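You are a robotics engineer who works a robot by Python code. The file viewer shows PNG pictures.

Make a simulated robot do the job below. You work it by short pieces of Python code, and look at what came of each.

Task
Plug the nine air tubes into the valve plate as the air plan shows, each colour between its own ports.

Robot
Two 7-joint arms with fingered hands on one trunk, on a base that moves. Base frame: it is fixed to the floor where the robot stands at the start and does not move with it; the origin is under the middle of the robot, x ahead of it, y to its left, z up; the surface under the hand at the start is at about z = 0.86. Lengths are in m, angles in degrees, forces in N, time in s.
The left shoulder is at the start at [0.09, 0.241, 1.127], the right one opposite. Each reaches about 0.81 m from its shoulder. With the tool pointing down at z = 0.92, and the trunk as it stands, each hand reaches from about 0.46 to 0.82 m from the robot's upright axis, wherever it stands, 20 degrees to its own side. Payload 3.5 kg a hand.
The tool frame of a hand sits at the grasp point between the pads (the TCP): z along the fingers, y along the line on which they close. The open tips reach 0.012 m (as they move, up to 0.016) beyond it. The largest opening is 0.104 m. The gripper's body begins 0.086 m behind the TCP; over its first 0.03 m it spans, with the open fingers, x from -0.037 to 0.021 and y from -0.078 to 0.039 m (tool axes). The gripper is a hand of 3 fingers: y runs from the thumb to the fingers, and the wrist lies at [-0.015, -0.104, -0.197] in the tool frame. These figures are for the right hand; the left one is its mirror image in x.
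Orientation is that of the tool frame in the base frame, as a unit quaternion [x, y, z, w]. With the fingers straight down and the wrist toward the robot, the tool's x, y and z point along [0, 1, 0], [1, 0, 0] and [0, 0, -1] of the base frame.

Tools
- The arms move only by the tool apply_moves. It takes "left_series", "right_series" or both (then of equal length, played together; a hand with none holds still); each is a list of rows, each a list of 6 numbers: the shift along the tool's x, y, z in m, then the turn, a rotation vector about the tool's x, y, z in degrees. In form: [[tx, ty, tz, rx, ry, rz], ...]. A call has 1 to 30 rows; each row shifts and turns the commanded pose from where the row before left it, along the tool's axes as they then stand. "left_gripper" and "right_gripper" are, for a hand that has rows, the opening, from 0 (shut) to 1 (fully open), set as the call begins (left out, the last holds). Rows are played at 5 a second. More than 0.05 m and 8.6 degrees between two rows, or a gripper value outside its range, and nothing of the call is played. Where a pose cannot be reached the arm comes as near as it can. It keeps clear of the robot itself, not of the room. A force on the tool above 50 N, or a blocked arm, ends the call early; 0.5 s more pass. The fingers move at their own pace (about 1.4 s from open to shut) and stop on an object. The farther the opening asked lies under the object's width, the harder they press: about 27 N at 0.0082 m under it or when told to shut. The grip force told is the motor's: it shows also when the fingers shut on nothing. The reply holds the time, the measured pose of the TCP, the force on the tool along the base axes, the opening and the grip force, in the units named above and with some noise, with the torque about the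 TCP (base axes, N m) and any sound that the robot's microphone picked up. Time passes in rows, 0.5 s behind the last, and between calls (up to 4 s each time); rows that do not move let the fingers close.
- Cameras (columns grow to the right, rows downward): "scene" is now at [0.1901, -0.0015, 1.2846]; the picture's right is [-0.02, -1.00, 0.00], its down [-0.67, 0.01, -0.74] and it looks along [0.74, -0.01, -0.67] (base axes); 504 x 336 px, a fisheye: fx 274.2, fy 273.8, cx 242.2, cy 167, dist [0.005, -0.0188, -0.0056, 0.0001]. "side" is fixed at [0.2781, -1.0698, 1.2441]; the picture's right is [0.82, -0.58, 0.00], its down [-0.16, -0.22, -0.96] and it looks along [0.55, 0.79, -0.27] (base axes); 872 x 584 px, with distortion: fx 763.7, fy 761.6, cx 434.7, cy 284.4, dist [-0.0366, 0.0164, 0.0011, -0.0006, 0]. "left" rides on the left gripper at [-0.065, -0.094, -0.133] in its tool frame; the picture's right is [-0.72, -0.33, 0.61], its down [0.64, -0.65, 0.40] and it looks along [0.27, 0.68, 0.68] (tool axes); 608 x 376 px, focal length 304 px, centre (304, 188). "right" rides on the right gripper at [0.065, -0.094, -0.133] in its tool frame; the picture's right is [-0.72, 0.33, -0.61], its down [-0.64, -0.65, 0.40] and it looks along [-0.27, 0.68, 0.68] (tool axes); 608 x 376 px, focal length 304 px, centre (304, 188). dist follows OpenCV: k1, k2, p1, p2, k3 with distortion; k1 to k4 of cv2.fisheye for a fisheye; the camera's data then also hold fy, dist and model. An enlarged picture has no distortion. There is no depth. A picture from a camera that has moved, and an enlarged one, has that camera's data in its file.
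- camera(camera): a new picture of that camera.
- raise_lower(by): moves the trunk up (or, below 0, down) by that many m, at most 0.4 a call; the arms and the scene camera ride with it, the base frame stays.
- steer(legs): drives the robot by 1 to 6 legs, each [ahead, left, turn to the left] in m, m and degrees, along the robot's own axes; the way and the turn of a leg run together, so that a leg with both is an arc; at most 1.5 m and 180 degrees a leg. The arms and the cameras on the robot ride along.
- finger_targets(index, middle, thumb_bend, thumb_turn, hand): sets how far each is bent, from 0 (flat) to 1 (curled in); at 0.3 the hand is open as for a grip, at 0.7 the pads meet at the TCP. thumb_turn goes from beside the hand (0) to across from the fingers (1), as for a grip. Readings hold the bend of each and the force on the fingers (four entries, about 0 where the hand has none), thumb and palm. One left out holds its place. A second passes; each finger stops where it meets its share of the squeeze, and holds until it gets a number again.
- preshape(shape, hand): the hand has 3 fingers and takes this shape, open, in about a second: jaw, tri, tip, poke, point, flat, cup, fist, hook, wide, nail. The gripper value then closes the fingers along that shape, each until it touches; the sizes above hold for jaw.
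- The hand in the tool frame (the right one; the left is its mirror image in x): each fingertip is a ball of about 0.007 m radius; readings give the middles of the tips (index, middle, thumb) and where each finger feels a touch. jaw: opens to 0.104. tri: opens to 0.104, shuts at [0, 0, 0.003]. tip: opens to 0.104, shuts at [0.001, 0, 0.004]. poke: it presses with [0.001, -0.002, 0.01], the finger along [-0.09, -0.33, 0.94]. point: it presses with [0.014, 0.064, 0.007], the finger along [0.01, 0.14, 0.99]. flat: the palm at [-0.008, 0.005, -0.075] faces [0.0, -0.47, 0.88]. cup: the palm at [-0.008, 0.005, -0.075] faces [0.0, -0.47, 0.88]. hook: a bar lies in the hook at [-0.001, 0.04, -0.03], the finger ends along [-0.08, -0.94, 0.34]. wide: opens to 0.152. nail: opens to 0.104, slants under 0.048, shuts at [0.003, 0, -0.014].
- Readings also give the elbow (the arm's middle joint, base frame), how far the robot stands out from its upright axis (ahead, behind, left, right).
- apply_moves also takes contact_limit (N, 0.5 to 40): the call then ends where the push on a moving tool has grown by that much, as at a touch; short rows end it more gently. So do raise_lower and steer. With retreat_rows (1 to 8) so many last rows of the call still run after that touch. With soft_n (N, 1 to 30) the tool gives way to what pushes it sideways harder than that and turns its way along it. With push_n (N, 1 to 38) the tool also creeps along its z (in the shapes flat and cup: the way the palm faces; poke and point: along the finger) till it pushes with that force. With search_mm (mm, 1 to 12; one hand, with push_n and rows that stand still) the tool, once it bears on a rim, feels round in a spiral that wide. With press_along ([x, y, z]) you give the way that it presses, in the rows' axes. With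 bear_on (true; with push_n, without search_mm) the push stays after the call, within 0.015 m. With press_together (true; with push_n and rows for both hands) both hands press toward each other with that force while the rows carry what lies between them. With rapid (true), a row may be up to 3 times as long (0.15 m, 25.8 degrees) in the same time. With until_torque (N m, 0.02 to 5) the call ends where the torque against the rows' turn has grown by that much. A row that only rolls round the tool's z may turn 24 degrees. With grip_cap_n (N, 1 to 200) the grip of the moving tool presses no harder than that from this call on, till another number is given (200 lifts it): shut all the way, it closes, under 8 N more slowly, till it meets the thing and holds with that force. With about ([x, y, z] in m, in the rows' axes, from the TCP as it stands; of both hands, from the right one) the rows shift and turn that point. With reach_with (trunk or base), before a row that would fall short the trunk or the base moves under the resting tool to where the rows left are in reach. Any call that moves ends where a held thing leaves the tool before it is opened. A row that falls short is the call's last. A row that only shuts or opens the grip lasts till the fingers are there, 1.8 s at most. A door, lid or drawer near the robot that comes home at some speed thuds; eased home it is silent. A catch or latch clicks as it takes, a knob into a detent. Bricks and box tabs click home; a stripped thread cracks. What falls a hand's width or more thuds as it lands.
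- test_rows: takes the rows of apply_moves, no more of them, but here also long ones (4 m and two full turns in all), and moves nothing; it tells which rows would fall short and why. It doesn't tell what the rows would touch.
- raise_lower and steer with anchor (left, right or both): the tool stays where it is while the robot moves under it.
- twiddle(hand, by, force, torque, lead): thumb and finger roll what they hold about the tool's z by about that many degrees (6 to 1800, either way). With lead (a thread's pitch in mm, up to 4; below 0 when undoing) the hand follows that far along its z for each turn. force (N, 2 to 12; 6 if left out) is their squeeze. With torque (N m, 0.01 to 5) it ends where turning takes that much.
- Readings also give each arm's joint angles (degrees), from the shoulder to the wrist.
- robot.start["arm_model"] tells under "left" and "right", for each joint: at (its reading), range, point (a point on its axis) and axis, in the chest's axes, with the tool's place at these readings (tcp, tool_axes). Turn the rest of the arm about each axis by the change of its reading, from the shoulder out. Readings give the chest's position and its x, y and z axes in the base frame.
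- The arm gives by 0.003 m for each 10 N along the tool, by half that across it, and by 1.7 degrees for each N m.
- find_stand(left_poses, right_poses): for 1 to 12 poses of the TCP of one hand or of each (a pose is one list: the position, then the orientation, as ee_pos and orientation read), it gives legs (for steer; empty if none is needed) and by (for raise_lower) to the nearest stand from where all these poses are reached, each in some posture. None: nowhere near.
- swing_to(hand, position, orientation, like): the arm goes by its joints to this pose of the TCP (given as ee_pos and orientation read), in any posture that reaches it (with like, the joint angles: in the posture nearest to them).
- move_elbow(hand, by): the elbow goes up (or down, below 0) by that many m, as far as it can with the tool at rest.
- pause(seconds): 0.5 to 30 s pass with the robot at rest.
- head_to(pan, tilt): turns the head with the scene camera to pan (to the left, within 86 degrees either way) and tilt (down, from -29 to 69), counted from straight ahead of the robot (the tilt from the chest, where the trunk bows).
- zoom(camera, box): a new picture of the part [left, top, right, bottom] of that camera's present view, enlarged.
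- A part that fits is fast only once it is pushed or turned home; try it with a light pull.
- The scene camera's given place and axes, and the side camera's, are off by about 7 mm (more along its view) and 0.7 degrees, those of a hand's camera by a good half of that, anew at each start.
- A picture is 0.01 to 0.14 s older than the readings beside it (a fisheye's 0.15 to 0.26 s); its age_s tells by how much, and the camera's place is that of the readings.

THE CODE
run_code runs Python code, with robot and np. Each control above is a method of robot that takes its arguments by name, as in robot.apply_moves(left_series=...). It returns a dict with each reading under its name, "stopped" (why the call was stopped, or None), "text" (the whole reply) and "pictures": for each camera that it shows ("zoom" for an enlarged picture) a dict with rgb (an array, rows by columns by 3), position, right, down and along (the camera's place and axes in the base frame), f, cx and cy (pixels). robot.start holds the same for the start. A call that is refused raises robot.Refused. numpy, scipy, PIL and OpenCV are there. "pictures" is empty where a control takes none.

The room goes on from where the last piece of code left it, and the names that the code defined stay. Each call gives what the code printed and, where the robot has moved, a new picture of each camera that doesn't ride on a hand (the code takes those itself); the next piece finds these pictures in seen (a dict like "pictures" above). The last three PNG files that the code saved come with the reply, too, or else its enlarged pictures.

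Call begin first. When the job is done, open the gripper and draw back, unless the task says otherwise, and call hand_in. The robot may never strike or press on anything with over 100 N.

Request:
begin()

```text
The code runs in /workdir/runs/start0.
time: 0.0
left_ee_pos: [0.5397, 0.1717, 1.1416]
left_orientation: [0.707, 0.708, -0.001, 0.0]
left_force: [0.8, 0.5, 1.3]
left_wrist_torque: [-0.01, -0.02, 0.03]
left_gripper_width: 0.1035
left_finger_force: 0.1
left_shape: jaw
left_bend: [0.3, 0.3, 0.3, 0.97]
left_finger forces: [0.0, 0.1, 0.0, 0.0, 0.0, 0.0]
left_fingertips: [[-0.0062, 0.0581, 0.0031], [0.011, 0.0582, 0.0043], [0.0006, -0.059, 0.0016]]
left_joint angles: [101.7, 31.0, -47.0, 102.2, 61.6, -115.2, 52.8]
left_elbow: [0.3582, 0.3764, 1.151]
right_ee_pos: [0.5301, -0.2002, 1.1111]
right_orientation: [0.707, 0.707, 0.0, 0.0]
right_force: [0.6, -0.1, -0.1]
right_wrist_torque: [0.02, -0.05, -0.03]
right_gripper_width: 0.1035
right_finger_force: 0.0
right_shape: jaw
right_bend: [0.3, 0.3, 0.3, 0.97]
right_finger forces: [0.0, 0.0, 0.0, 0.0, 0.0, 0.0]
right_fingertips: [[0.0057, 0.058, 0.0034], [-0.0114, 0.0591, 0.0035], [-0.0005, -0.0594, 0.0026]]
right_joint angles: [94.0, 35.9, -42.5, 109.3, 60.2, -115.2, 51.6]
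right_elbow: [0.3455, -0.4025, 1.114]
trunk travel left (down, up): [-0.225, 0.529]
robot x, y, heading: [0.0001, -0.003, 0.2]
stands out: [0.617, 0.24, 0.453, 0.477]
chest position: [0.0711, 0.0005, 1.1319]
chest axes: [[0.9807, 0.0, -0.1953], [0.0, 1.0, 0.0], [0.1953, 0.0, 0.9807]]
head pan, tilt: [-1.0, 42.2]
at 0 s; pictures: scene, side
```

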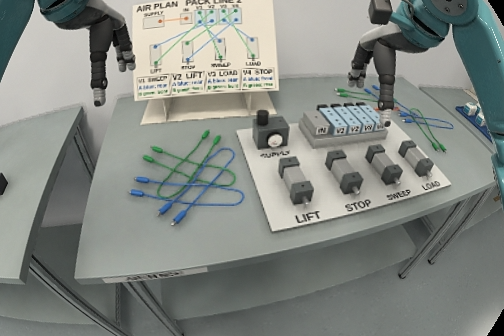

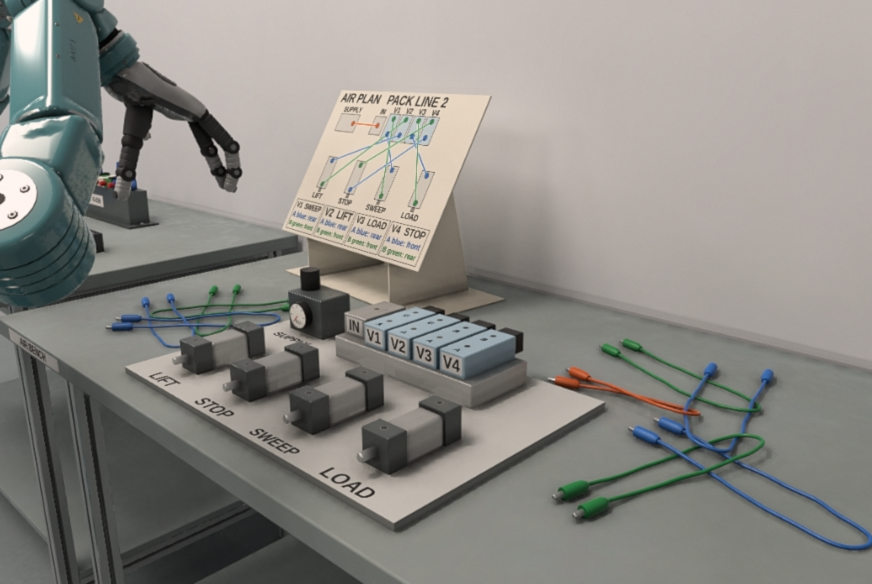

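```python
from PIL import Image
import cv2, json
def save(p, name):
    Image.fromarray(np.asarray(p['rgb']).astype(np.uint8)).save(name)
print(robot.start.keys())
r=robot.zoom(camera='side', box=[270,80,500,280]); save(r['pictures']['zoom'],'a.png')
print(r['text'])
print({k:v for k,v in r['pictures']['zoom'].items() if k!='rgb'})
r=robot.zoom(camera='scene', box=[125,0,290,110]); save(r['pictures']['zoom'],'b.png')
r=robot.zoom(camera='side', box=[270,250,550,440]); save(r['pictures']['zoom'],'c.png')
print(robot.start['arm_model'])
```

```text
dict_keys(['stopped', 'text', 'time', 'left_ee_pos', 'left_orientation', 'left_force', 'left_wrist_torque', 'left_gripper_width', 'left_finger_force', 'left_shape', 'left_bend', 'left_finger forces', 'left_fingertips', 'left_joint angles', 'left_elbow', 'right_ee_pos', 'right_orientation', 'right_force', 'right_wrist_torque', 'right_gripper_width', 'right_finger_force', 'right_shape', 'right_bend', 'right_finger forces', 'right_fingertips', 'right_joint angles', 'right_elbow', 'trunk travel left (down, up)', 'robot x, y, heading', 'stands out', 'chest position', 'chest axes', 'head pan, tilt', 'pictures', 'arm_model'])
2.89 times; it has an f, cx and cy of its own
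{'position': array([ 0.2781, -1.0698,  1.2441]), 'right': array([ 0.8178, -0.5755,  0.    ]), 'down': array([-0.1579, -0.2244, -0.9616]), 'along': array([ 0.5534,  0.7864, -0.2744]), 'f': 2210.0, 'cx': 580.3, 'cy': 596.0, 'age_s': 0.03}
{'left': {'at': [101.72, 30.96, -46.99, 102.16, 61.59, -115.17, 52.85], 'range': [[-66.0, 170.0], [-23.0, 147.0], [-147.0, 147.0], [2.0, 144.0], [-164.0, 164.0], [-115.0, 115.0], [-172.0, 172.0]], 'point': [[0.02, 0.1735, 0.0], [0.02, 0.2405, 0.0], [0.096, 0.2871, 0.0158], [0.2798, 0.3777, 0.0739], [0.3091, 0.3241, 0.1449], [0.3181, 0.1875, 0.2757], [0.3591, 0.1875, 0.2391]], 'axis': [[0.0, -1.0, 0.0], [-0.2032, 0.0, 0.9791], [-0.8396, -0.5144, -0.1742], [0.4922, -0.585, -0.6446], [-0.0477, 0.7213, -0.691], [-0.5304, -0.6045, -0.5944], [-0.7458, -0.0007, 0.6662]], 'slides': [False, False, False, False, False, False, False], 'tcp': [0.459, 0.1725, 0.1026], 'tool_axes': [[-0.001, 1.0, 0.0], [0.9809, 0.001, 0.1947], [0.1947, 0.0002, -0.9809]]}, 'right': {'at': [94.02, 35.89, -42.47, 109.28, 60.19, -115.17, 51.63], 'range': [[-66.0, 170.0], [-23.0, 147.0], [-147.0, 147.0], [2.0, 144.0], [-164.0, 164.0], [-115.0, 115.0], [-172.0, 172.0]], 'point': [[0.02, -0.1735, 0.0], [0.02, -0.2405, 0.0], [0.0931, -0.2936, 0.0051], [0.2736, -0.4016, 0.0391], [0.3039, -0.3491, 0.1104], [0.3147, -0.2147, 0.2433], [0.3557, -0.2147, 0.2066]], 'axis': [[0.0, -1.0, 0.0], [0.0701, 0.0, -0.9975], [0.8081, -0.5862, 0.0568], [-0.4787, -0.5976, 0.6432], [0.0571, 0.7099, 0.702], [0.5222, -0.6205, 0.585], [0.7458, -0.0003, -0.6661]], 'slides': [False, False, False, False, False, False, False], 'tcp': [0.4555, -0.1997, 0.0702], 'tool_axes': [[0.0, 1.0, -0.0004], [0.9808, 0.0001, 0.1948], [0.1948, -0.0004, -0.9808]]}}
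at 0 s; pictures: a.png, b.png, c.png
```

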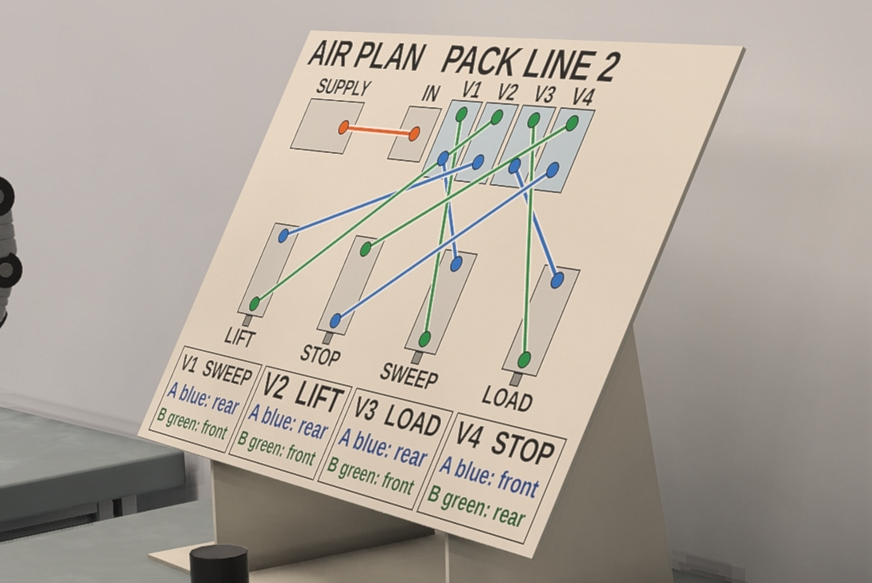

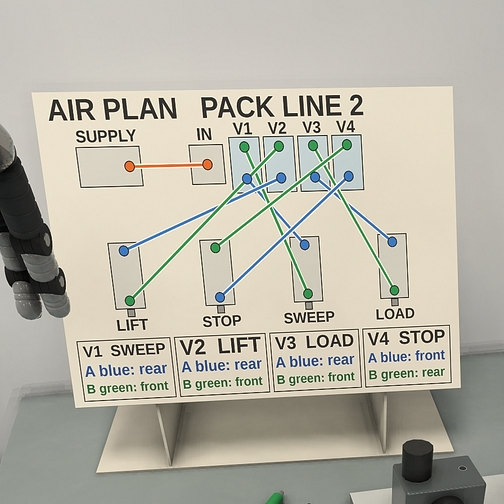

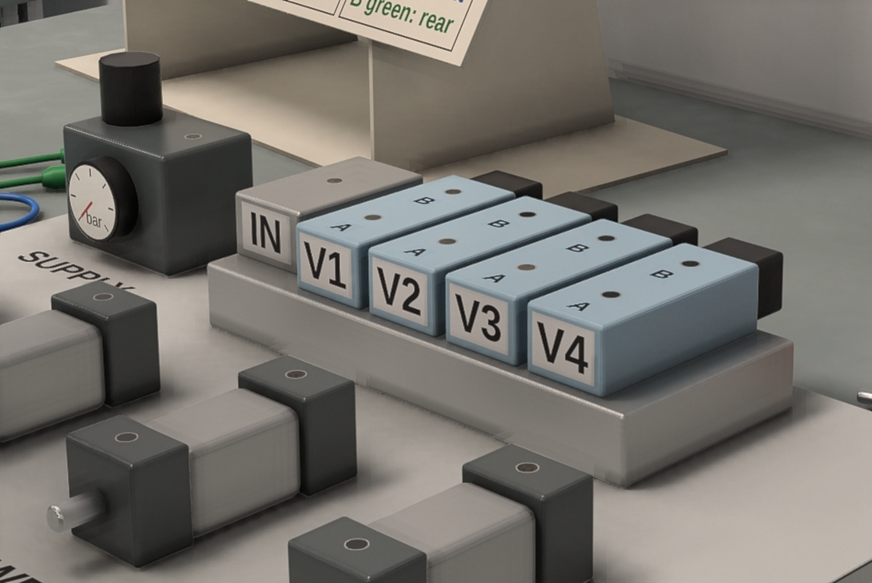

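```python
r=robot.zoom(camera='side', box=[530,320,872,570]); save(r['pictures']['zoom'],'a.png')
r=robot.camera(camera='left'); save(r['pictures']['left'],'b.png'); print({k:v for k,v in r['pictures']['left'].items() if k!='rgb'})
r=robot.camera(camera='right'); save(r['pictures']['right'],'c.png'); print({k:v for k,v in r['pictures']['right'].items() if k!='rgb'})
print({k:v for k,v in robot.start['pictures']['scene'].items() if k!='rgb'})
print({k:v for k,v in robot.start['pictures']['side'].items() if k!='rgb'})
import time
```

```text
{'position': array([0.4454, 0.1064, 1.2743]), 'right': array([-0.3266, -0.7191, -0.6134]), 'down': array([-0.6534,  0.6407, -0.4032]), 'along': array([ 0.6829,  0.2693, -0.6791]), 'f': 304.3, 'cx': 304.0, 'cy': 188.0, 'age_s': 0.041}
{'position': array([ 0.4363, -0.1354,  1.2438]), 'right': array([ 0.3262, -0.7192,  0.6136]), 'down': array([-0.6544, -0.6402, -0.4024]), 'along': array([ 0.6821, -0.2702, -0.6794]), 'f': 304.3, 'cx': 304.0, 'cy': 188.0, 'age_s': 0.039}
{'position': array([ 0.1901, -0.0015,  1.2846]), 'right': array([-0.0167, -0.9999,  0.    ]), 'down': array([-0.6719,  0.0112, -0.7405]), 'along': array([ 0.7404, -0.0123, -0.672 ]), 'f': 274.2, 'cx': 242.2, 'cy': 167.0, 'fy': 273.8, 'dist': array([ 0.005 , -0.0188, -0.0056,  0.0001]), 'model': 'fisheye', 'age_s': 0.215}
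{'position': array([ 0.2781, -1.0698,  1.2441]), 'right': array([ 0.8178, -0.5755,  0.    ]), 'down': array([-0.1579, -0.2244, -0.9616]), 'along': array([ 0.5534,  0.7864, -0.2744]), 'f': 763.7, 'cx': 434.7, 'cy': 284.4, 'fy': 761.6, 'dist': array([-0.0366,  0.0164,  0.0011, -0.0006,  0.    ]), 'model': 'radial', 'age_s': 0.03}
at 0 s; pictures: a.png, b.png, c.png
```

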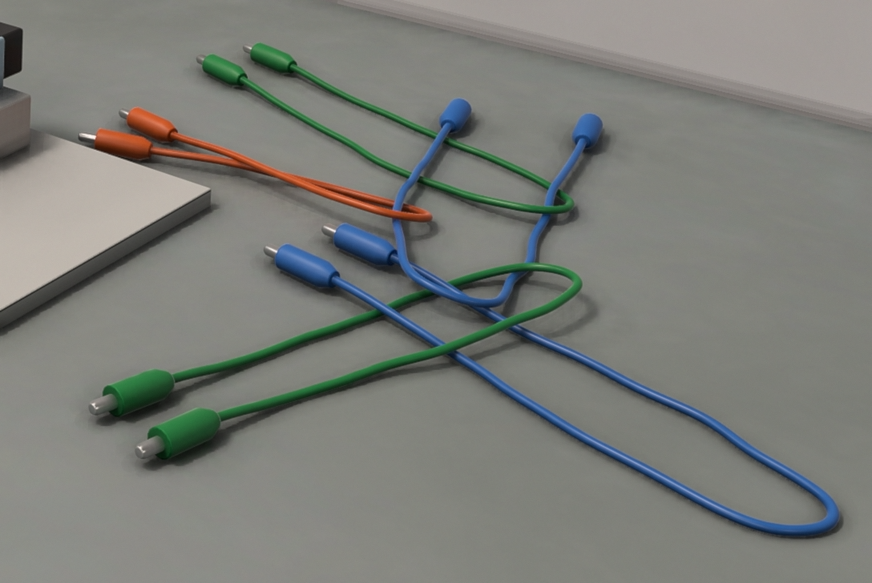

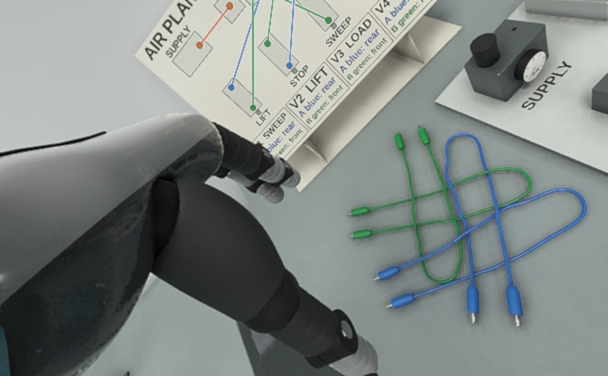

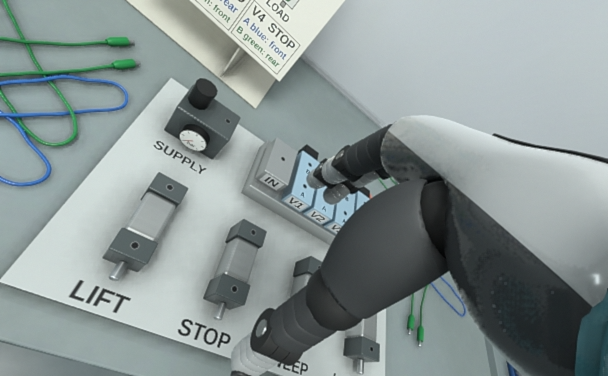

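```python
r=robot.zoom(camera='scene', box=[115,115,255,240]); save(r['pictures']['zoom'],'a.png')
r=robot.zoom(camera='scene', box=[235,85,455,240]); save(r['pictures']['zoom'],'b.png')
r=robot.zoom(camera='side', box=[535,350,625,410]); save(r['pictures']['zoom'],'c.png')
```

```text
at 0 s; pictures: a.png, b.png, c.png
```

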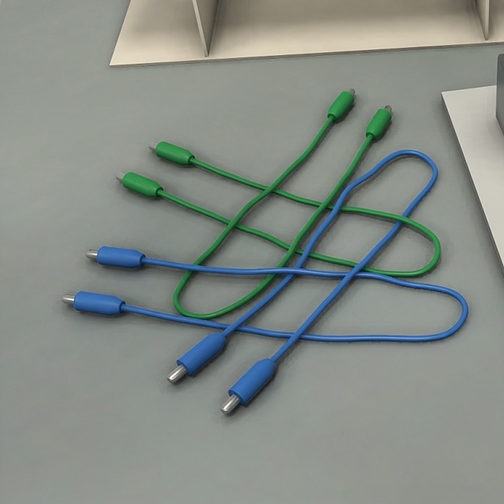

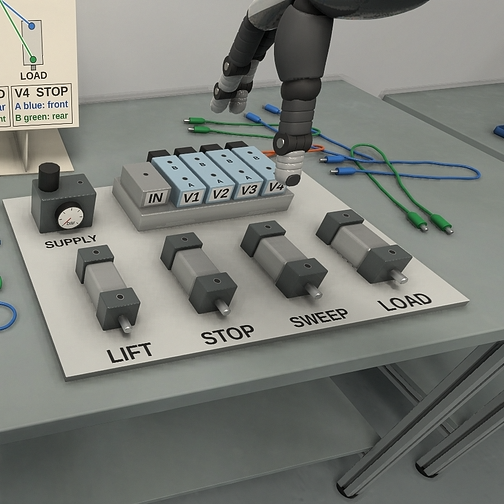

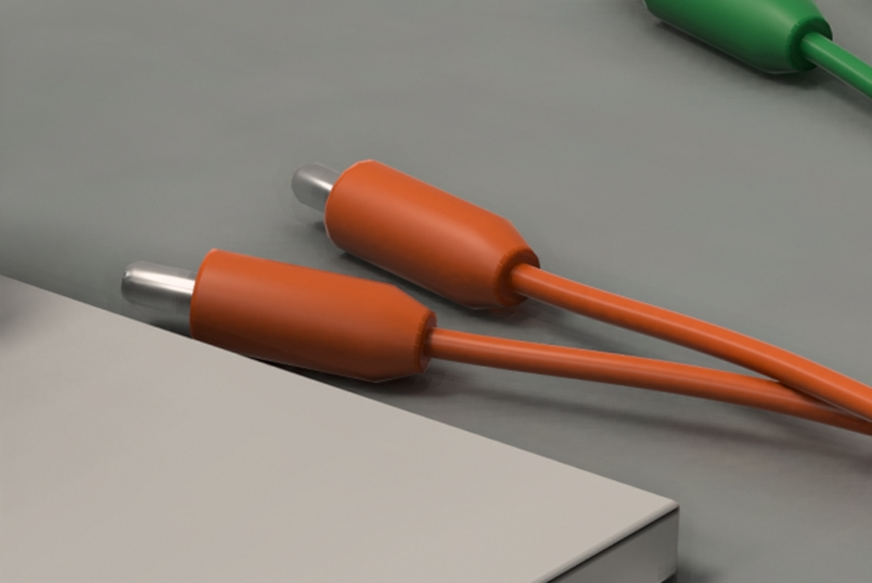

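```python
lib = r'''
import numpy as np, cv2, json, pickle
from PIL import Image, ImageDraw
from scipy.spatial.transform import Rotation as Rot
from scipy.optimize import least_squares
np.set_printoptions(precision=4, suppress=True, linewidth=160)
def unit(v):
    v=np.asarray(v,float); return v/np.linalg.norm(v)
def save(p, name):
    a = p['rgb'] if isinstance(p,dict) else p
    Image.fromarray(np.asarray(a).astype(np.uint8)).save(name)
def camR(p):
    R=np.array([p['right'],p['down'],p['along']],float).T
    u,s,vt=np.linalg.svd(R); return u@vt
def Kof(p): return np.array([[p['f'],0,p['cx']],[0,p.get('fy',p['f']),p['cy']],[0,0,1.]])
def ray_c(p,uv):
    uv=np.array(uv,float).reshape(-1,1,2); K=Kof(p); m=p.get('model')
    if m=='fisheye': n=cv2.fisheye.undistortPoints(uv,K,np.array(p['dist'],float))
    elif m=='radial': n=cv2.undistortPoints(uv,K,np.array(p['dist'],float))
    else: n=cv2.undistortPoints(uv,K,None)
    n=n.reshape(-1,2); d=np.c_[n,np.ones(len(n))]
    return d/np.linalg.norm(d,axis=1,keepdims=True)
def ray(p,uv):
    d=ray_c(p,uv)@camR(p).T
    return np.array(p['position'],float), (d[0] if np.ndim(uv)==1 else d)
def onz(p,uv,z):
    o,d=ray(p,uv)
    if d.ndim==1: return o+d*(z-o[2])/d[2]
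    return o+d*((z-o[2])/d[:,2])[:,None]
def proj(p,X):
    X=np.array(X,float); one=X.ndim==1
    Xc=(X.reshape(-1,3)-np.array(p['position']))@camR(p); K=Kof(p); m=p.get('model')
    if m=='fisheye': uv=cv2.fisheye.projectPoints(Xc.reshape(-1,1,3),np.zeros(3),np.zeros(3),K,np.array(p['dist'],float))[0].reshape(-1,2)
    elif m=='radial': uv=cv2.projectPoints(Xc.reshape(-1,1,3),np.zeros(3),np.zeros(3),K,np.array(p['dist'],float))[0].reshape(-1,2)
    else: uv=Xc[:,:2]/Xc[:,2:]*[K[0,0],K[1,1]]+[K[0,2],K[1,2]]
    return uv[0] if one else uv
def tri(obs):
    A=np.zeros((3,3)); b=np.zeros(3); rs=[]
    for p,uv in obs:
        o,d=ray(p,uv); M=np.eye(3)-np.outer(d,d); A+=M; b+=M@o; rs.append((o,M))
    X=np.linalg.solve(A,b)
    return X,[round(float(np.linalg.norm(M@(X-o))),4) for o,M in rs]
'''
open('lib0.py','w').write(lib); exec(lib)
S0=robot.start['pictures']
zs=robot.zoom(camera='scene', box=[235,85,455,240])['pictures']['zoom']
sd=S0['side']
for n,a,b in [('plate FL',(66,378),(125,367)),('plate FR',(469,301),(394,527)),('LIFT f',(119,297),(192,341)),('LOAD f',(387,252),(383,426)),('LOAD r',(344,214),(439,401)),('supply',(72,188),(331,293)),('IN',(142,175),(377,308))]:
    print(n,*tri([(zs,a),(sd,b)]))
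sc=S0['scene']
for n,uv in [('table FL',(75,278)),('table FR',(497,186)),('table BL',(118,98)),('blue plug',(178,218)),('green',(206,135)),('green L',(148,159)),('right green',(440,147)),('right blue',(425,85))]:
    print(n,onz(sc,uv,0.86))
for uv in [(575,490),(590,510),(645,435),(670,426),(567,383),(580,374),(611,350),(632,345),(711,369),(767,376),(868,540)]:
    print(uv,onz(sd,uv,0.866))
```

```text
plate FL [ 0.4808 -0.0626  0.8593] [0.0029, 0.0029]
plate FR [ 0.5836 -0.5731  0.8562] [0.0007, 0.0007]
LIFT f [ 0.5555 -0.1265  0.901 ] [0.0009, 0.0009]
LOAD f [ 0.6312 -0.4766  0.8991] [0.0025, 0.0025]
LOAD r [ 0.7088 -0.4636  0.9008] [0.0024, 0.0024]
supply [ 0.7705 -0.0964  0.9144] [0.0091, 0.0091]
IN [ 0.7894 -0.2008  0.9185] [0.0051, 0.0051]
table FL [0.3598 0.3023 0.86  ]
table FR [ 0.5578 -0.7914  0.86  ]
table BL [1.041 0.438 0.86 ]
blue plug [0.5111 0.119  0.86  ]
green [0.7871 0.0855 0.86  ]
green L [0.6914 0.224  0.86  ]
right green [ 0.7411 -0.632   0.86  ]
right blue [ 1.2287 -0.8948  0.86  ]
(575, 490) [ 0.7458 -0.6318  0.866 ]
(590, 510) [ 0.7326 -0.6634  0.866 ]
(645, 435) [ 0.8863 -0.5961  0.866 ]
(670, 426) [ 0.9255 -0.5979  0.866 ]
(567, 383) [ 0.9175 -0.4469  0.866 ]
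(580, 374) [ 0.9517 -0.4356  0.866 ]
(611, 350) [ 1.0495 -0.3991  0.866 ]
(632, 345) [ 1.0888 -0.4026  0.866 ]
(711, 369) [ 1.1037 -0.5228  0.866 ]
(767, 376) [ 1.1422 -0.5791  0.866 ]
(868, 540) [ 0.8885 -0.8312  0.866 ]
at 0 s; pictures: 011_zoom.png
```

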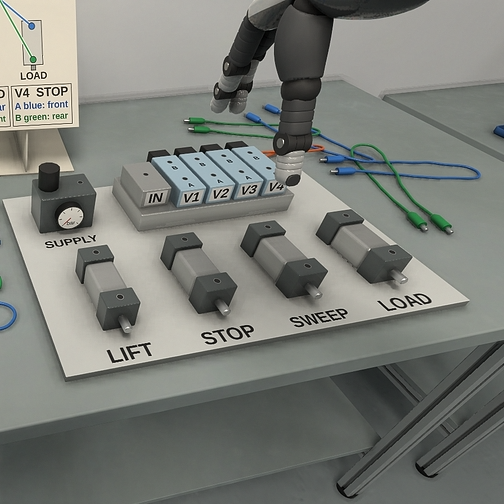

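```python
lib1 = r'''
ST={}
def upd(r):
    for k,v in r.items():
        if k not in('pictures','text','arm_model'): ST[k]=v
    return r
def pose(h):
    return np.array(ST[h+'_ee_pos'],float), Rot.from_quat(ST[h+'_orientation']).as_matrix()
def still(h,n=1,g=None,**kw):
    a={h+'_series':[[0]*6]*n}
    if g is not None: a[h+'_gripper']=g
    return upd(robot.apply_moves(**a,**kw))
def cam(c):
    r=robot.camera(camera=c); return r['pictures'][c]
def zoom(c,box):
    r=robot.zoom(camera=c,box=[float(x) for x in box]); return r['pictures']['zoom']
def mont(ps,name,cols=None,h=None):
    ims=[np.asarray(p['rgb'] if isinstance(p,dict) else p).astype(np.uint8) for p in ps]
    H=h or min(i.shape[0] for i in ims)
    ims=[cv2.resize(i,(int(round(i.shape[1]*H/i.shape[0])),H),interpolation=cv2.INTER_AREA if i.shape[0]>H else cv2.INTER_CUBIC) for i in ims]
    cols=cols or len(ims); rows=[np.hstack(ims[i:i+cols]) for i in range(0,len(ims),cols)]
    W=max(r.shape[1] for r in rows)
    save(np.vstack([np.pad(r,((0,0),(0,W-r.shape[1]),(0,0))) for r in rows]),name)
'''
open('lib1.py','w').write(lib1); exec(lib1)
upd(robot.start)
ims=[]
r=upd(robot.head_to(pan=20,tilt=25))
for sh in ['jaw','tri','tip','nail']:
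    r=upd(robot.preshape(shape=sh,hand='left'))
    print(sh,'open',ST['left_fingertips'],ST['left_bend'])
    r=still('left',8,g=0.125)
    print(sh,ST['left_gripper_width'],ST['left_fingertips'],ST['left_bend'])
    ims.append(zoom('side',[60,30,260,200]))
    ims.append(cam('left'))
mont(ims,'a.png',cols=4,h=300)
print(r['text'])
```

```text
jaw open [[-0.0062, 0.0581, 0.0031], [0.011, 0.0582, 0.0043], [0.0006, -0.059, 0.0016]] [0.3, 0.3, 0.3, 0.97]
jaw 0.0131 [[-0.006, 0.0127, 0.0035], [0.011, 0.0138, 0.0039], [0.0003, -0.0153, 0.003]] [0.65, 0.65, 0.65, 1.0]
tri open [[-0.0067, 0.0549, 0.0042], [0.0088, 0.0556, 0.0044], [0.0, -0.0597, 0.0024]] [0.32, 0.32, 0.33, 0.97]
tri 0.0132 [[-0.0089, 0.0136, 0.0051], [0.008, 0.0135, 0.0043], [-0.0007, -0.0144, 0.0027]] [0.65, 0.65, 0.65, 1.0]
tip open [[-0.0013, 0.0582, 0.0032], [0.0095, -0.0046, -0.0429], [-0.0006, -0.0585, 0.0021]] [0.3, 0.91, 0.3, 0.98]
tip 0.0123 [[0.0004, 0.0135, 0.0036], [0.0086, -0.0043, -0.0466], [-0.0002, -0.0139, 0.0036]] [0.64, 0.93, 0.65, 1.0]
nail open [[-0.0003, 0.0579, 0.0031], [0.0086, -0.0043, -0.0466], [0.0003, -0.0589, 0.0021]] [0.31, 0.93, 0.3, 0.97]
nail 0.0134 [[-0.0028, 0.0136, -0.0143], [0.0086, -0.0043, -0.0466], [-0.0027, -0.0136, -0.0156]] [0.73, 0.93, 0.5, 1.0]
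time: 18.5
left_ee_pos: [0.5398, 0.1718, 1.1416]
left_orientation: [0.707, 0.708, -0.001, 0.0]
left_force: [0.7, -0.5, 0.0]
left_mean force: [0.0, 0.08, 0.07]
left_wrist_torque: [0.02, 0.02, 0.02]
left_gripper_width: 0.0134
left_finger_force: 0.2
left_shape: nail
left_bend: [0.73, 0.93, 0.5, 1.0]
left_finger forces: [0.1, 0.0, 0.0, 0.1, 0.0, 0.0]
left_fingertips: [[-0.0028, 0.0136, -0.0143], [0.0086, -0.0043, -0.0466], [-0.0027, -0.0136, -0.0156]]
left_joint angles: [101.7, 31.0, -47.0, 102.2, 61.6, -115.2, 52.8]
left_elbow: [0.3582, 0.3764, 1.151]
right_ee_pos: [0.5301, -0.2002, 1.1111]
right_orientation: [0.707, 0.707, 0.0, 0.0]
right_force: [1.1, -0.2, 0.3]
right_mean force: [-0.05, 0.06, 0.03]
right_wrist_torque: [0.02, 0.0, 0.01]
right_gripper_width: 0.1035
right_finger_force: 0.0
right_shape: jaw
right_bend: [0.3, 0.3, 0.3, 0.97]
right_finger forces: [0.1, 0.0, 0.1, 0.1, 0.0, 0.0]
right_fingertips: [[0.0057, 0.058, 0.0034], [-0.0114, 0.0591, 0.0035], [-0.0005, -0.0594, 0.0026]]
right_joint angles: [94.0, 35.9, -42.5, 109.3, 60.2, -115.2, 51.6]
right_elbow: [0.3455, -0.4025, 1.114]
left joints allow a turn about the tool's z of: [120.0, -110.0]
trunk travel left (down, up): [-0.225, 0.529]
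robot x, y, heading: [0.0001, -0.003, 0.2]
stands out: [0.607, 0.24, 0.453, 0.477]
chest position: [0.0711, 0.0005, 1.1319]
chest axes: [[0.9807, 0.0, -0.1953], [0.0, 1.0, 0.0], [0.1953, 0.0, 0.9807]]
head pan, tilt: [20.0, 25.0]
at 19 s; pictures: scene, side, a.png
```

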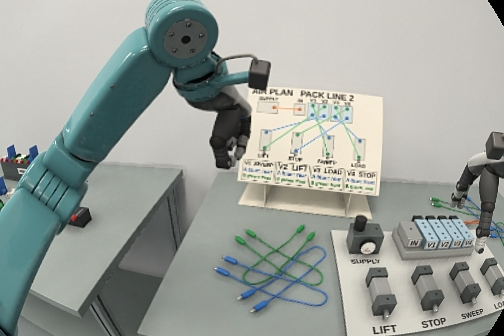

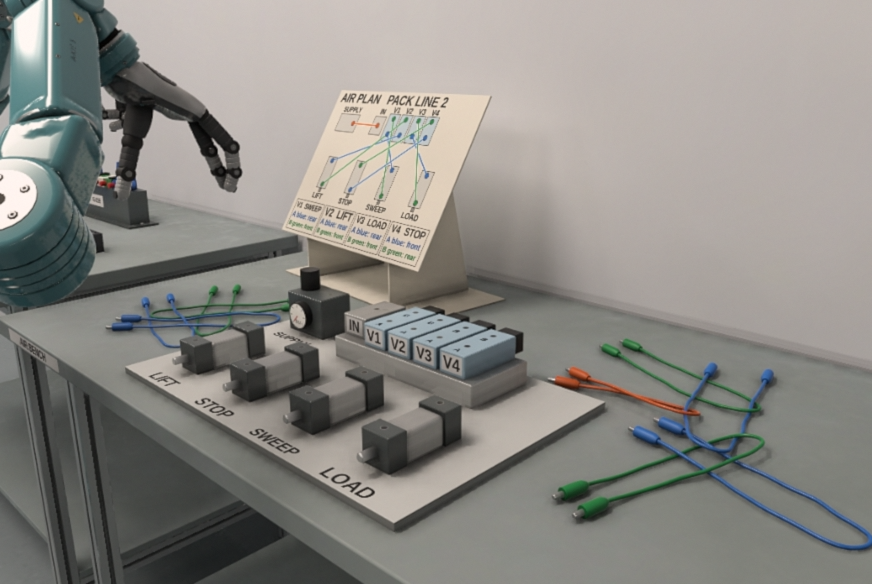

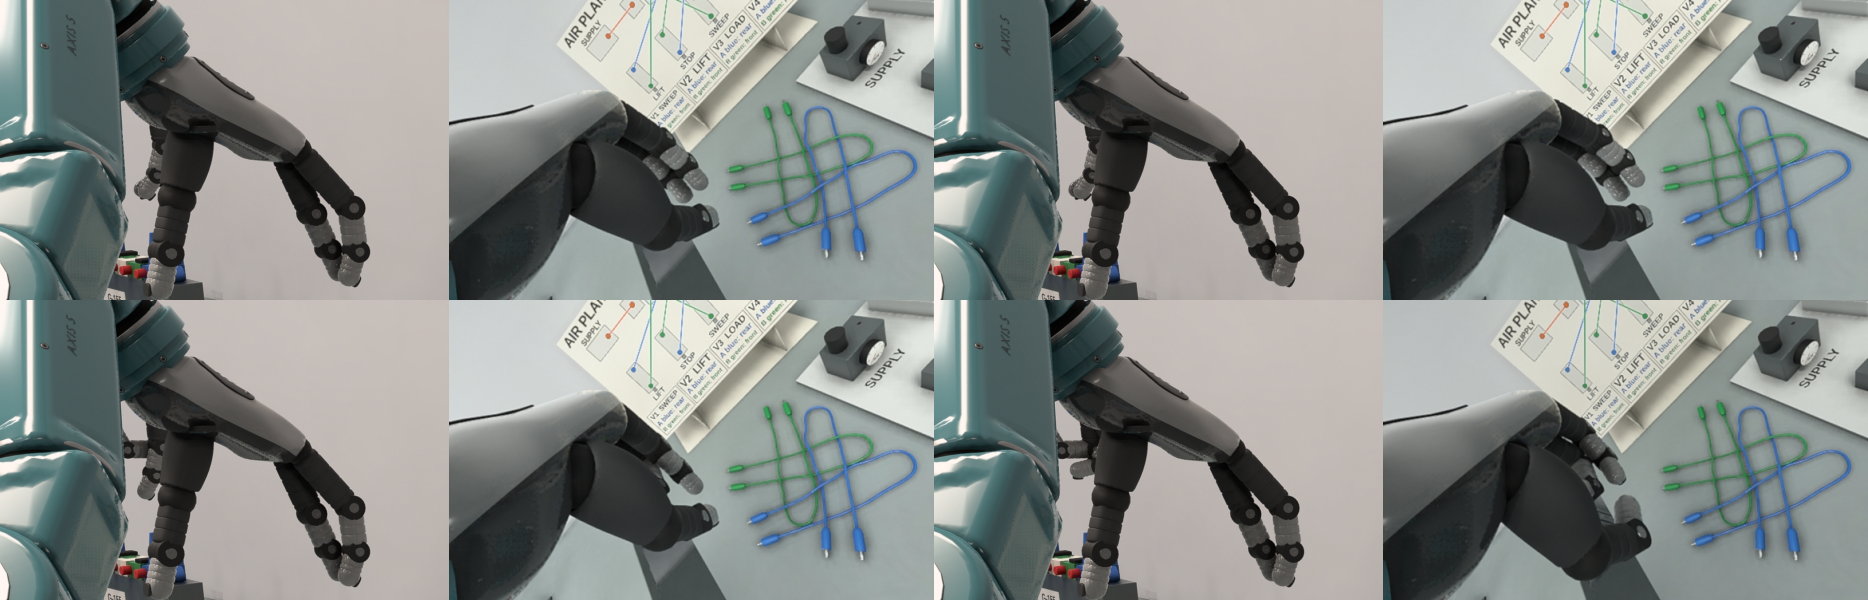

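```python
ims=[]
r=upd(robot.head_to(pan=-25,tilt=25))
for sh in ['jaw','tip']:
    r=upd(robot.preshape(shape=sh,hand='right'))
    r=still('right',8,g=0.125)
    print(sh,ST['right_gripper_width'],ST['right_fingertips'],ST['right_bend'])
    ims.append(zoom('side',[90,70,260,210]))
    sc=cam('scene'); u=proj(sc,pose('right')[0]+[0,0,0.04])
    ims.append(zoom('scene',[u[0]-55,u[1]-55,u[0]+55,u[1]+55]))
    ims.append(zoom('right',[150,130,400,330]))
mont(ims,'a.png',cols=3,h=450)
```

```text
jaw 0.0108 [[0.006, 0.014, 0.0038], [-0.011, 0.0138, 0.0046], [0.0002, -0.0156, 0.0028]] [0.65, 0.65, 0.66, 1.0]
tip 0.0128 [[0.0009, 0.0138, 0.0035], [-0.0087, -0.0037, -0.0467], [-0.0003, -0.0153, 0.0033]] [0.64, 0.93, 0.65, 1.0]
at 29 s; pictures: scene, side, a.png
```

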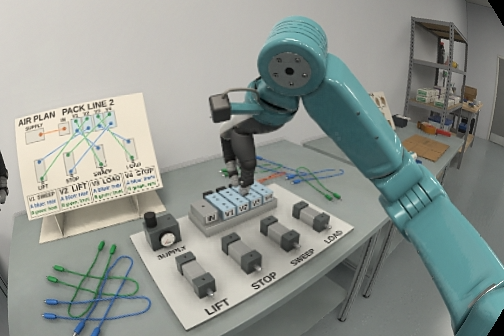

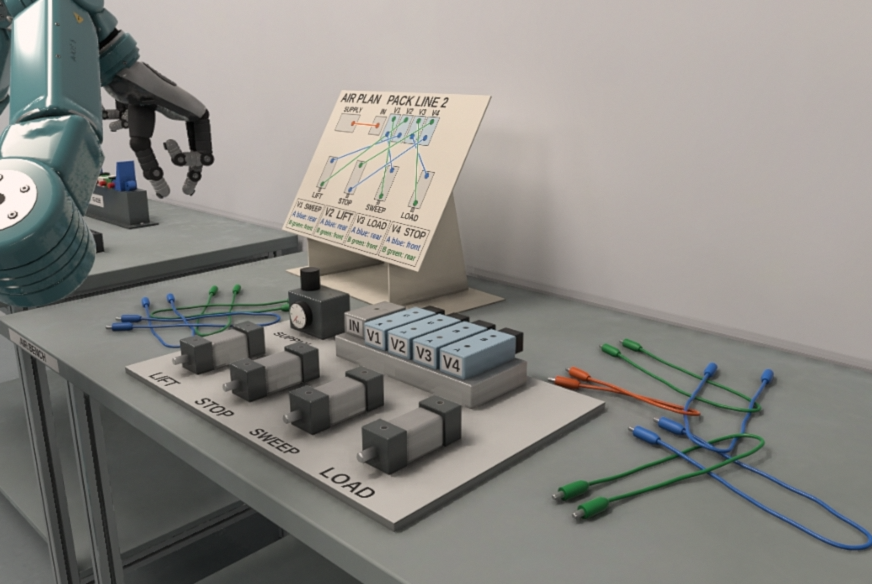

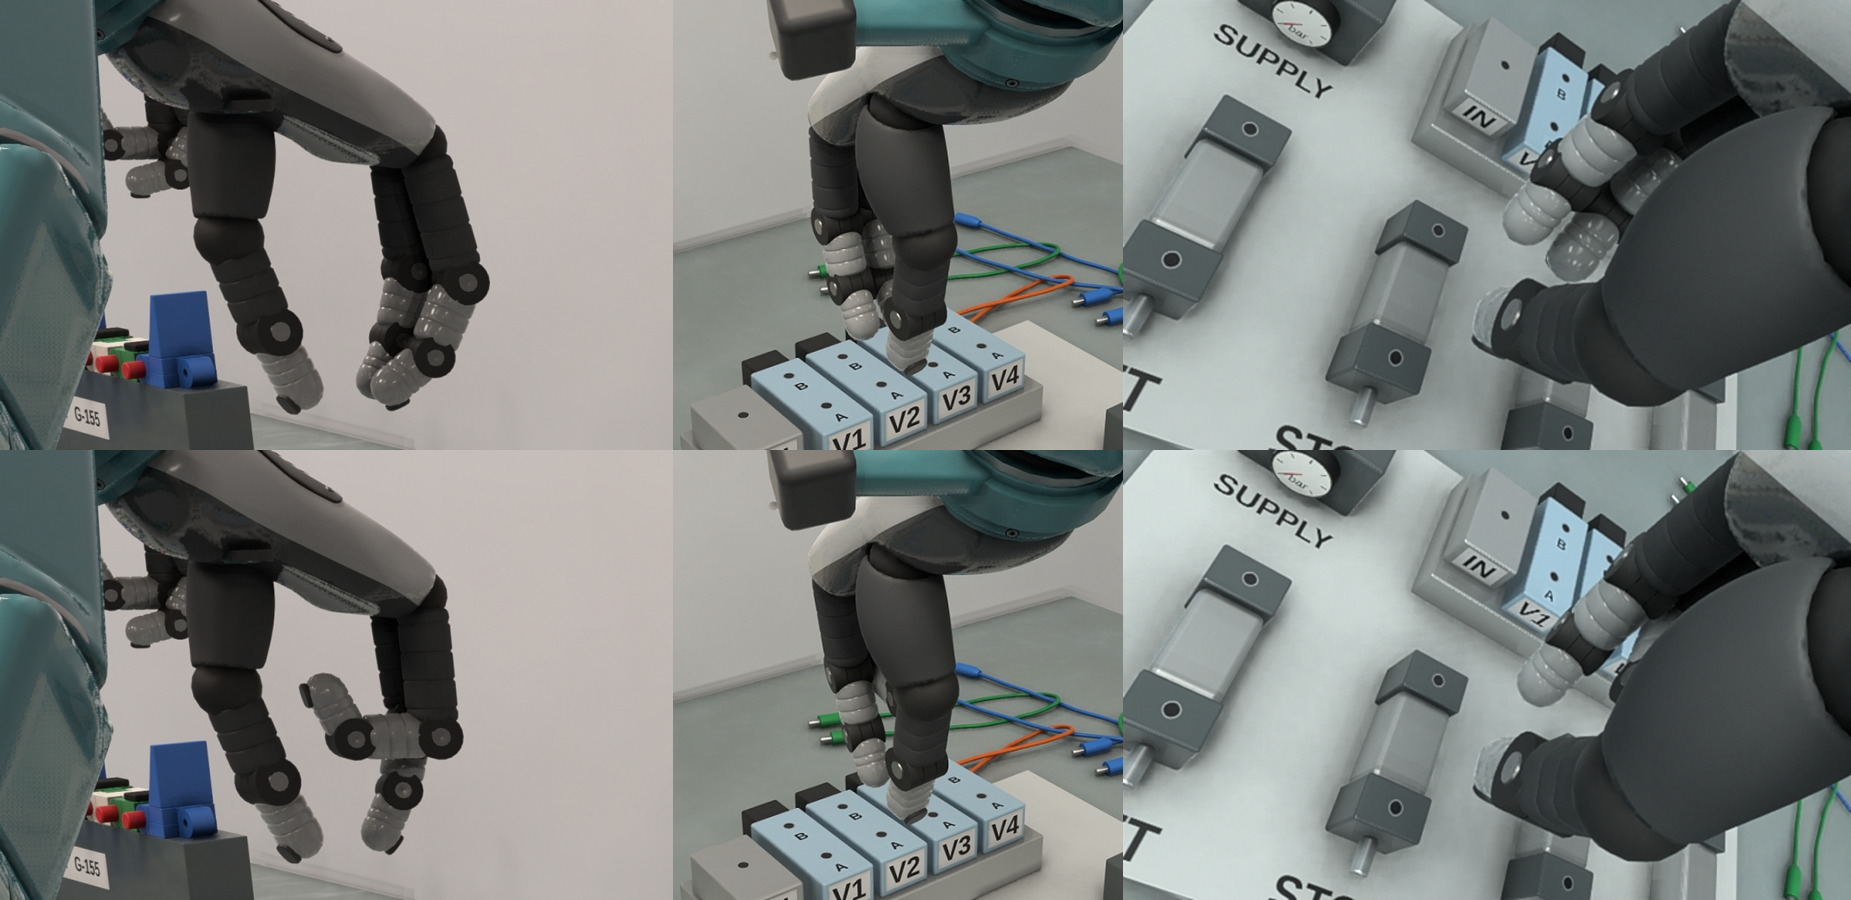

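```python
AM=robot.start['arm_model']
pickle.dump(AM,open('AM.pkl','wb'))
lib2 = r'''
def rotm(ax,a):
    x,y,z=ax; K=np.array([[0,-z,y],[z,0,-x],[-y,x,0]]); return np.eye(3)+np.sin(a)*K+(1-np.cos(a))*K@K
def orth(R):
    u,s,vt=np.linalg.svd(R); return u@vt
_AM={h:dict(at=np.array(AM[h]['at']),rng=np.array(AM[h]['range']),pt=np.array(AM[h]['point']),ax=np.array([unit(a) for a in AM[h]['axis']]),tcp=np.array(AM[h]['tcp']),R=orth(np.array(AM[h]['tool_axes']).T)) for h in('left','right')}
def chest():
    return np.array(ST['chest position'],float), orth(np.array(ST['chest axes'],float).T)
def fk(h,q,ch=None,full=False):
    m=_AM[h]; cp,cR=ch if ch is not None else chest()
    R=cR.copy(); t=cp.copy(); P=[];A=[]
    for i in range(7):
        P.append(R@m['pt'][i]+t); A.append(R@m['ax'][i])
        Ri=rotm(m['ax'][i],np.radians(q[i]-m['at'][i])); ti=m['pt'][i]-Ri@m['pt'][i]
        t=R@ti+t; R=R@Ri
    p=R@m['tcp']+t; Rt=R@m['R']
    return (p,Rt,np.array(P),np.array(A)) if full else (p,Rt)
def rvec(R):
    return Rot.from_matrix(R).as_rotvec()
def ik(h,p,R,q0,ch=None,iters=80,center=0.15):
    m=_AM[h]; q=np.array(q0,float); lo,hi=m['rng'].T; mid=(lo+hi)/2; half=(hi-lo)/2
    for it in range(iters):
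        pp,RR,P,A=fk(h,q,ch,True)
        e=np.r_[p-pp,0.25*rvec(R@RR.T)]
        J=np.vstack([np.cross(A,pp-P).T,0.25*A.T])
        ne=np.linalg.norm(e)
        if ne>0.1: e=e*0.1/ne
        Jp=J.T@np.linalg.inv(J@J.T+1e-4*np.eye(6))
        s=(q-mid)/half
        g=-(s**5)*center*(1 if it<iters-12 else 0)
        dq=Jp@e+(np.eye(7)-Jp@J)@g
        q=np.clip(q+np.degrees(np.clip(dq,-0.3,0.3)),lo,hi)
        if center==0 and ne<2e-4: break
    pp,RR=fk(h,q,ch)
    err=np.linalg.norm(p-pp)+0.25*np.linalg.norm(rvec(R@RR.T))
    return q,err,float(np.min(np.minimum(q-lo,hi-q)))
def rows_between(p0,R0,p1,R1,step=0.03,rstep=6.0,n=None):
    rv=rvec(R0.T@R1); d=np.linalg.norm(p1-p0)
    n=n or max(1,int(np.ceil(max(d/step,np.degrees(np.linalg.norm(rv))/rstep))))
    rows=[]
    for i in range(n):
        Ri=R0@Rot.from_rotvec(rv*i/n).as_matrix()
        rows.append([float(x) for x in np.r_[Ri.T@(p1-p0)/n,np.degrees(rv)/n]])
    return rows
def brief(h):
    p,R=pose(h)
    return f"{h} p={p} z={R[:,2].round(2)} y={R[:,1].round(2)} F={ST[h+'_force']} w={ST[h+'_gripper_width']} ff={ST[h+'_finger_force']} q={ST[h+'_joint angles']}"
def sounds(r):
    return [l for l in r['text'].split('\n') if any(w in l.lower() for w in('sound','click','thud','heard','stop','short','slip','search','felt','sank'))]
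def move(h,p=None,R=None,step=0.03,rstep=6.0,g=None,fix=0,quiet=False,**kw):
    p0,R0=pose(h); p=p0 if p is None else np.array(p,float); R=R0 if R is None else R
    rows=rows_between(p0,R0,p,R,step,rstep)
    for i in range(0,len(rows),30):
        a={h+'_series':rows[i:i+30]}
        if g is not None: a[h+'_gripper']=g
        r=upd(robot.apply_moves(**a,**kw))
        if r['stopped']:
            if not quiet: print('STOPPED',h,r['stopped'])
            return r
    for k in range(fix):
        p1,R1=pose(h)
        if np.linalg.norm(p1-p)<0.0004 and np.degrees(np.linalg.norm(rvec(R1.T@R)))<0.3: break
        r=upd(robot.apply_moves(**{h+'_series':rows_between(p1,R1,p,R,step,rstep)}))
    p1,R1=pose(h); e=np.linalg.norm(p1-p); a=np.degrees(np.linalg.norm(rvec(R1.T@R)))
    if (e>0.003 or a>1.5) and not quiet: print('off',h,round(e,4),round(a,1),sounds(r))
    return r
def test(h,*prs):
    p0,R0=pose(h); rows=[]
    for p,R in prs:
        rows+=rows_between(p0,R0,np.array(p,float),R,0.1,20); p0,R0=np.array(p,float),R
    return robot.test_rows(**{h+'_series':rows})['text']
def Rz(a): return rotm([0,0,1],np.radians(a))
def Ry(a): return rotm([0,1,0],np.radians(a))
def Rx(a): return rotm([1,0,0],np.radians(a))
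RD=np.array([[0,1,0],[1,0,0],[0,0,-1.]]).T
def quat(R): return [float(x) for x in Rot.from_matrix(R).as_quat()]
'''
open('lib2.py','w').write(lib2); exec(lib2)
for h in('left','right'):
    print(fk(h,ST[h+'_joint angles'])[0],pose(h)[0])
t=time.time()
r=upd(robot.raise_lower(by=0.15)); print(r['text'],time.time()-t)
for h in('left','right'):
    print(fk(h,ST[h+'_joint angles'])[0],pose(h)[0])
print(test('right',([0.6,-0.3,1.1],RD)))
t=time.time(); z=zoom('right',[150,130,400,330]); print(time.time()-t, z['rgb'].shape)
```

```text
[0.5412 0.1733 1.1426] [0.5398 0.1718 1.1416]
[ 0.5314 -0.1993  1.1114] [ 0.5301 -0.2002  1.1111]
time: 31.1
left_ee_pos: [0.541, 0.1727, 1.2913]
left_orientation: [0.706, 0.708, -0.002, -0.002]
left_force: [0.4, -0.9, -0.3]
left_wrist_torque: [0.0, 0.04, 0.02]
left_gripper_width: 0.0134
left_finger_force: 0.0
left_shape: nail
left_bend: [0.73, 0.93, 0.5, 1.0]
left_finger forces: [0.0, 0.1, 0.1, 0.0, 0.1, 0.1]
left_fingertips: [[-0.0028, 0.0136, -0.0143], [0.0086, -0.0043, -0.0466], [-0.0027, -0.0136, -0.0156]]
left_joint angles: [91.2, 23.8, -40.7, 91.4, 50.3, -115.3, 42.2]
left_elbow: [0.3294, 0.3444, 1.2839]
right_ee_pos: [0.531, -0.1986, 1.2598]
right_orientation: [0.707, 0.707, 0.0, -0.001]
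right_force: [1.0, 1.0, -0.9]
right_wrist_torque: [0.04, 0.01, 0.0]
right_gripper_width: 0.0128
right_finger_force: 0.1
right_shape: tip
right_bend: [0.64, 0.93, 0.65, 1.0]
right_finger forces: [0.0, 0.1, 0.1, 0.1, 0.0, 0.1]
right_fingertips: [[0.0009, 0.0138, 0.0035], [-0.0087, -0.0037, -0.0467], [-0.0003, -0.0153, 0.0033]]
right_joint angles: [84.4, 29.1, -37.6, 99.0, 50.3, -114.8, 41.6]
right_elbow: [0.3171, -0.3695, 1.2519]
trunk travel left (down, up): [-0.375, 0.379]
robot x, y, heading: [0.0002, -0.003, 0.2]
stands out: [0.599, 0.24, 0.421, 0.447]
chest position: [0.028, 0.0011, 1.2785]
chest axes: [[0.997, 0.0, -0.0769], [0.0, 1.0, 0.0], [0.0769, 0.0, 0.997]]
head pan, tilt: [-25.0, 25.0] 3.565253734588623
[0.541  0.1736 1.2911] [0.541  0.1727 1.2913]
[ 0.5312 -0.1992  1.2607] [ 0.531  -0.1986  1.2598]
every row is in reach
right fingertips at the last pose, as now bent (base frame): [[0.614, -0.3, 1.097], [0.596, -0.31, 1.148], [0.585, -0.301, 1.098]]
1.4377436637878418 (376, 608, 3)
at 31 s; pictures: scene, side, 046_zoom.png
```

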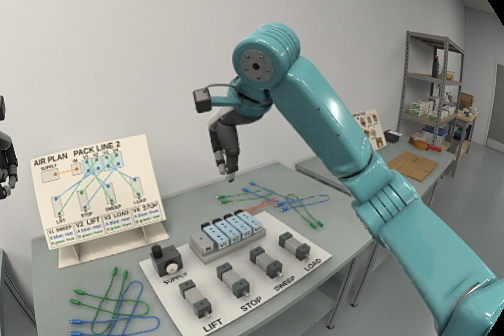

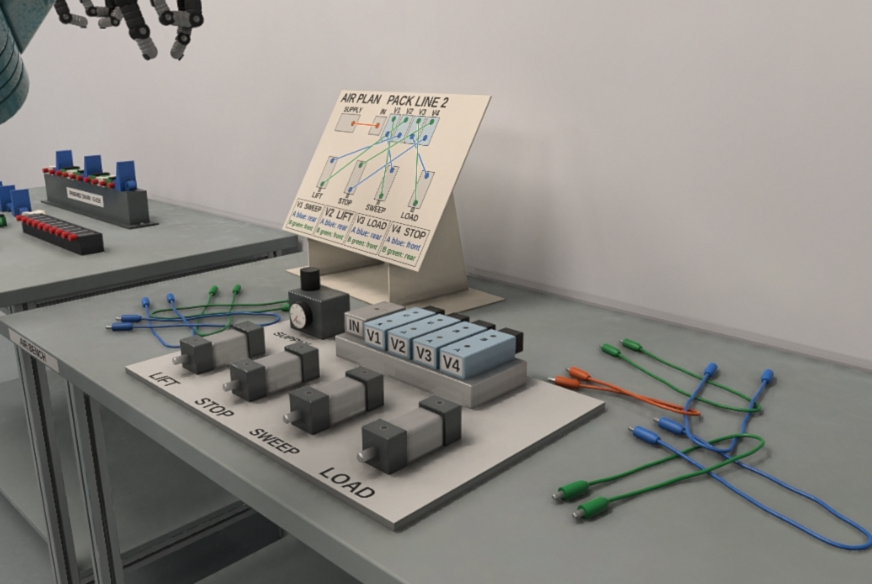

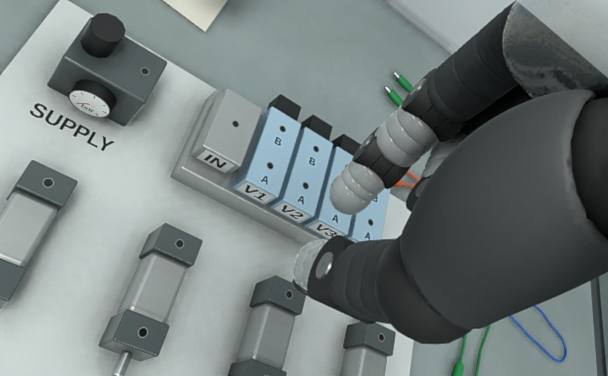

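```python
ims=[]
for pan,tilt in [(-75,20),(-60,60),(0,69),(70,45)]:
    r=upd(robot.head_to(pan=pan,tilt=tilt)); ims.append(cam('scene'))
mont(ims,'a.png',cols=2)
r=upd(robot.head_to(pan=0,tilt=42))
```

```text
at 39 s; pictures: scene, side, a.png
```

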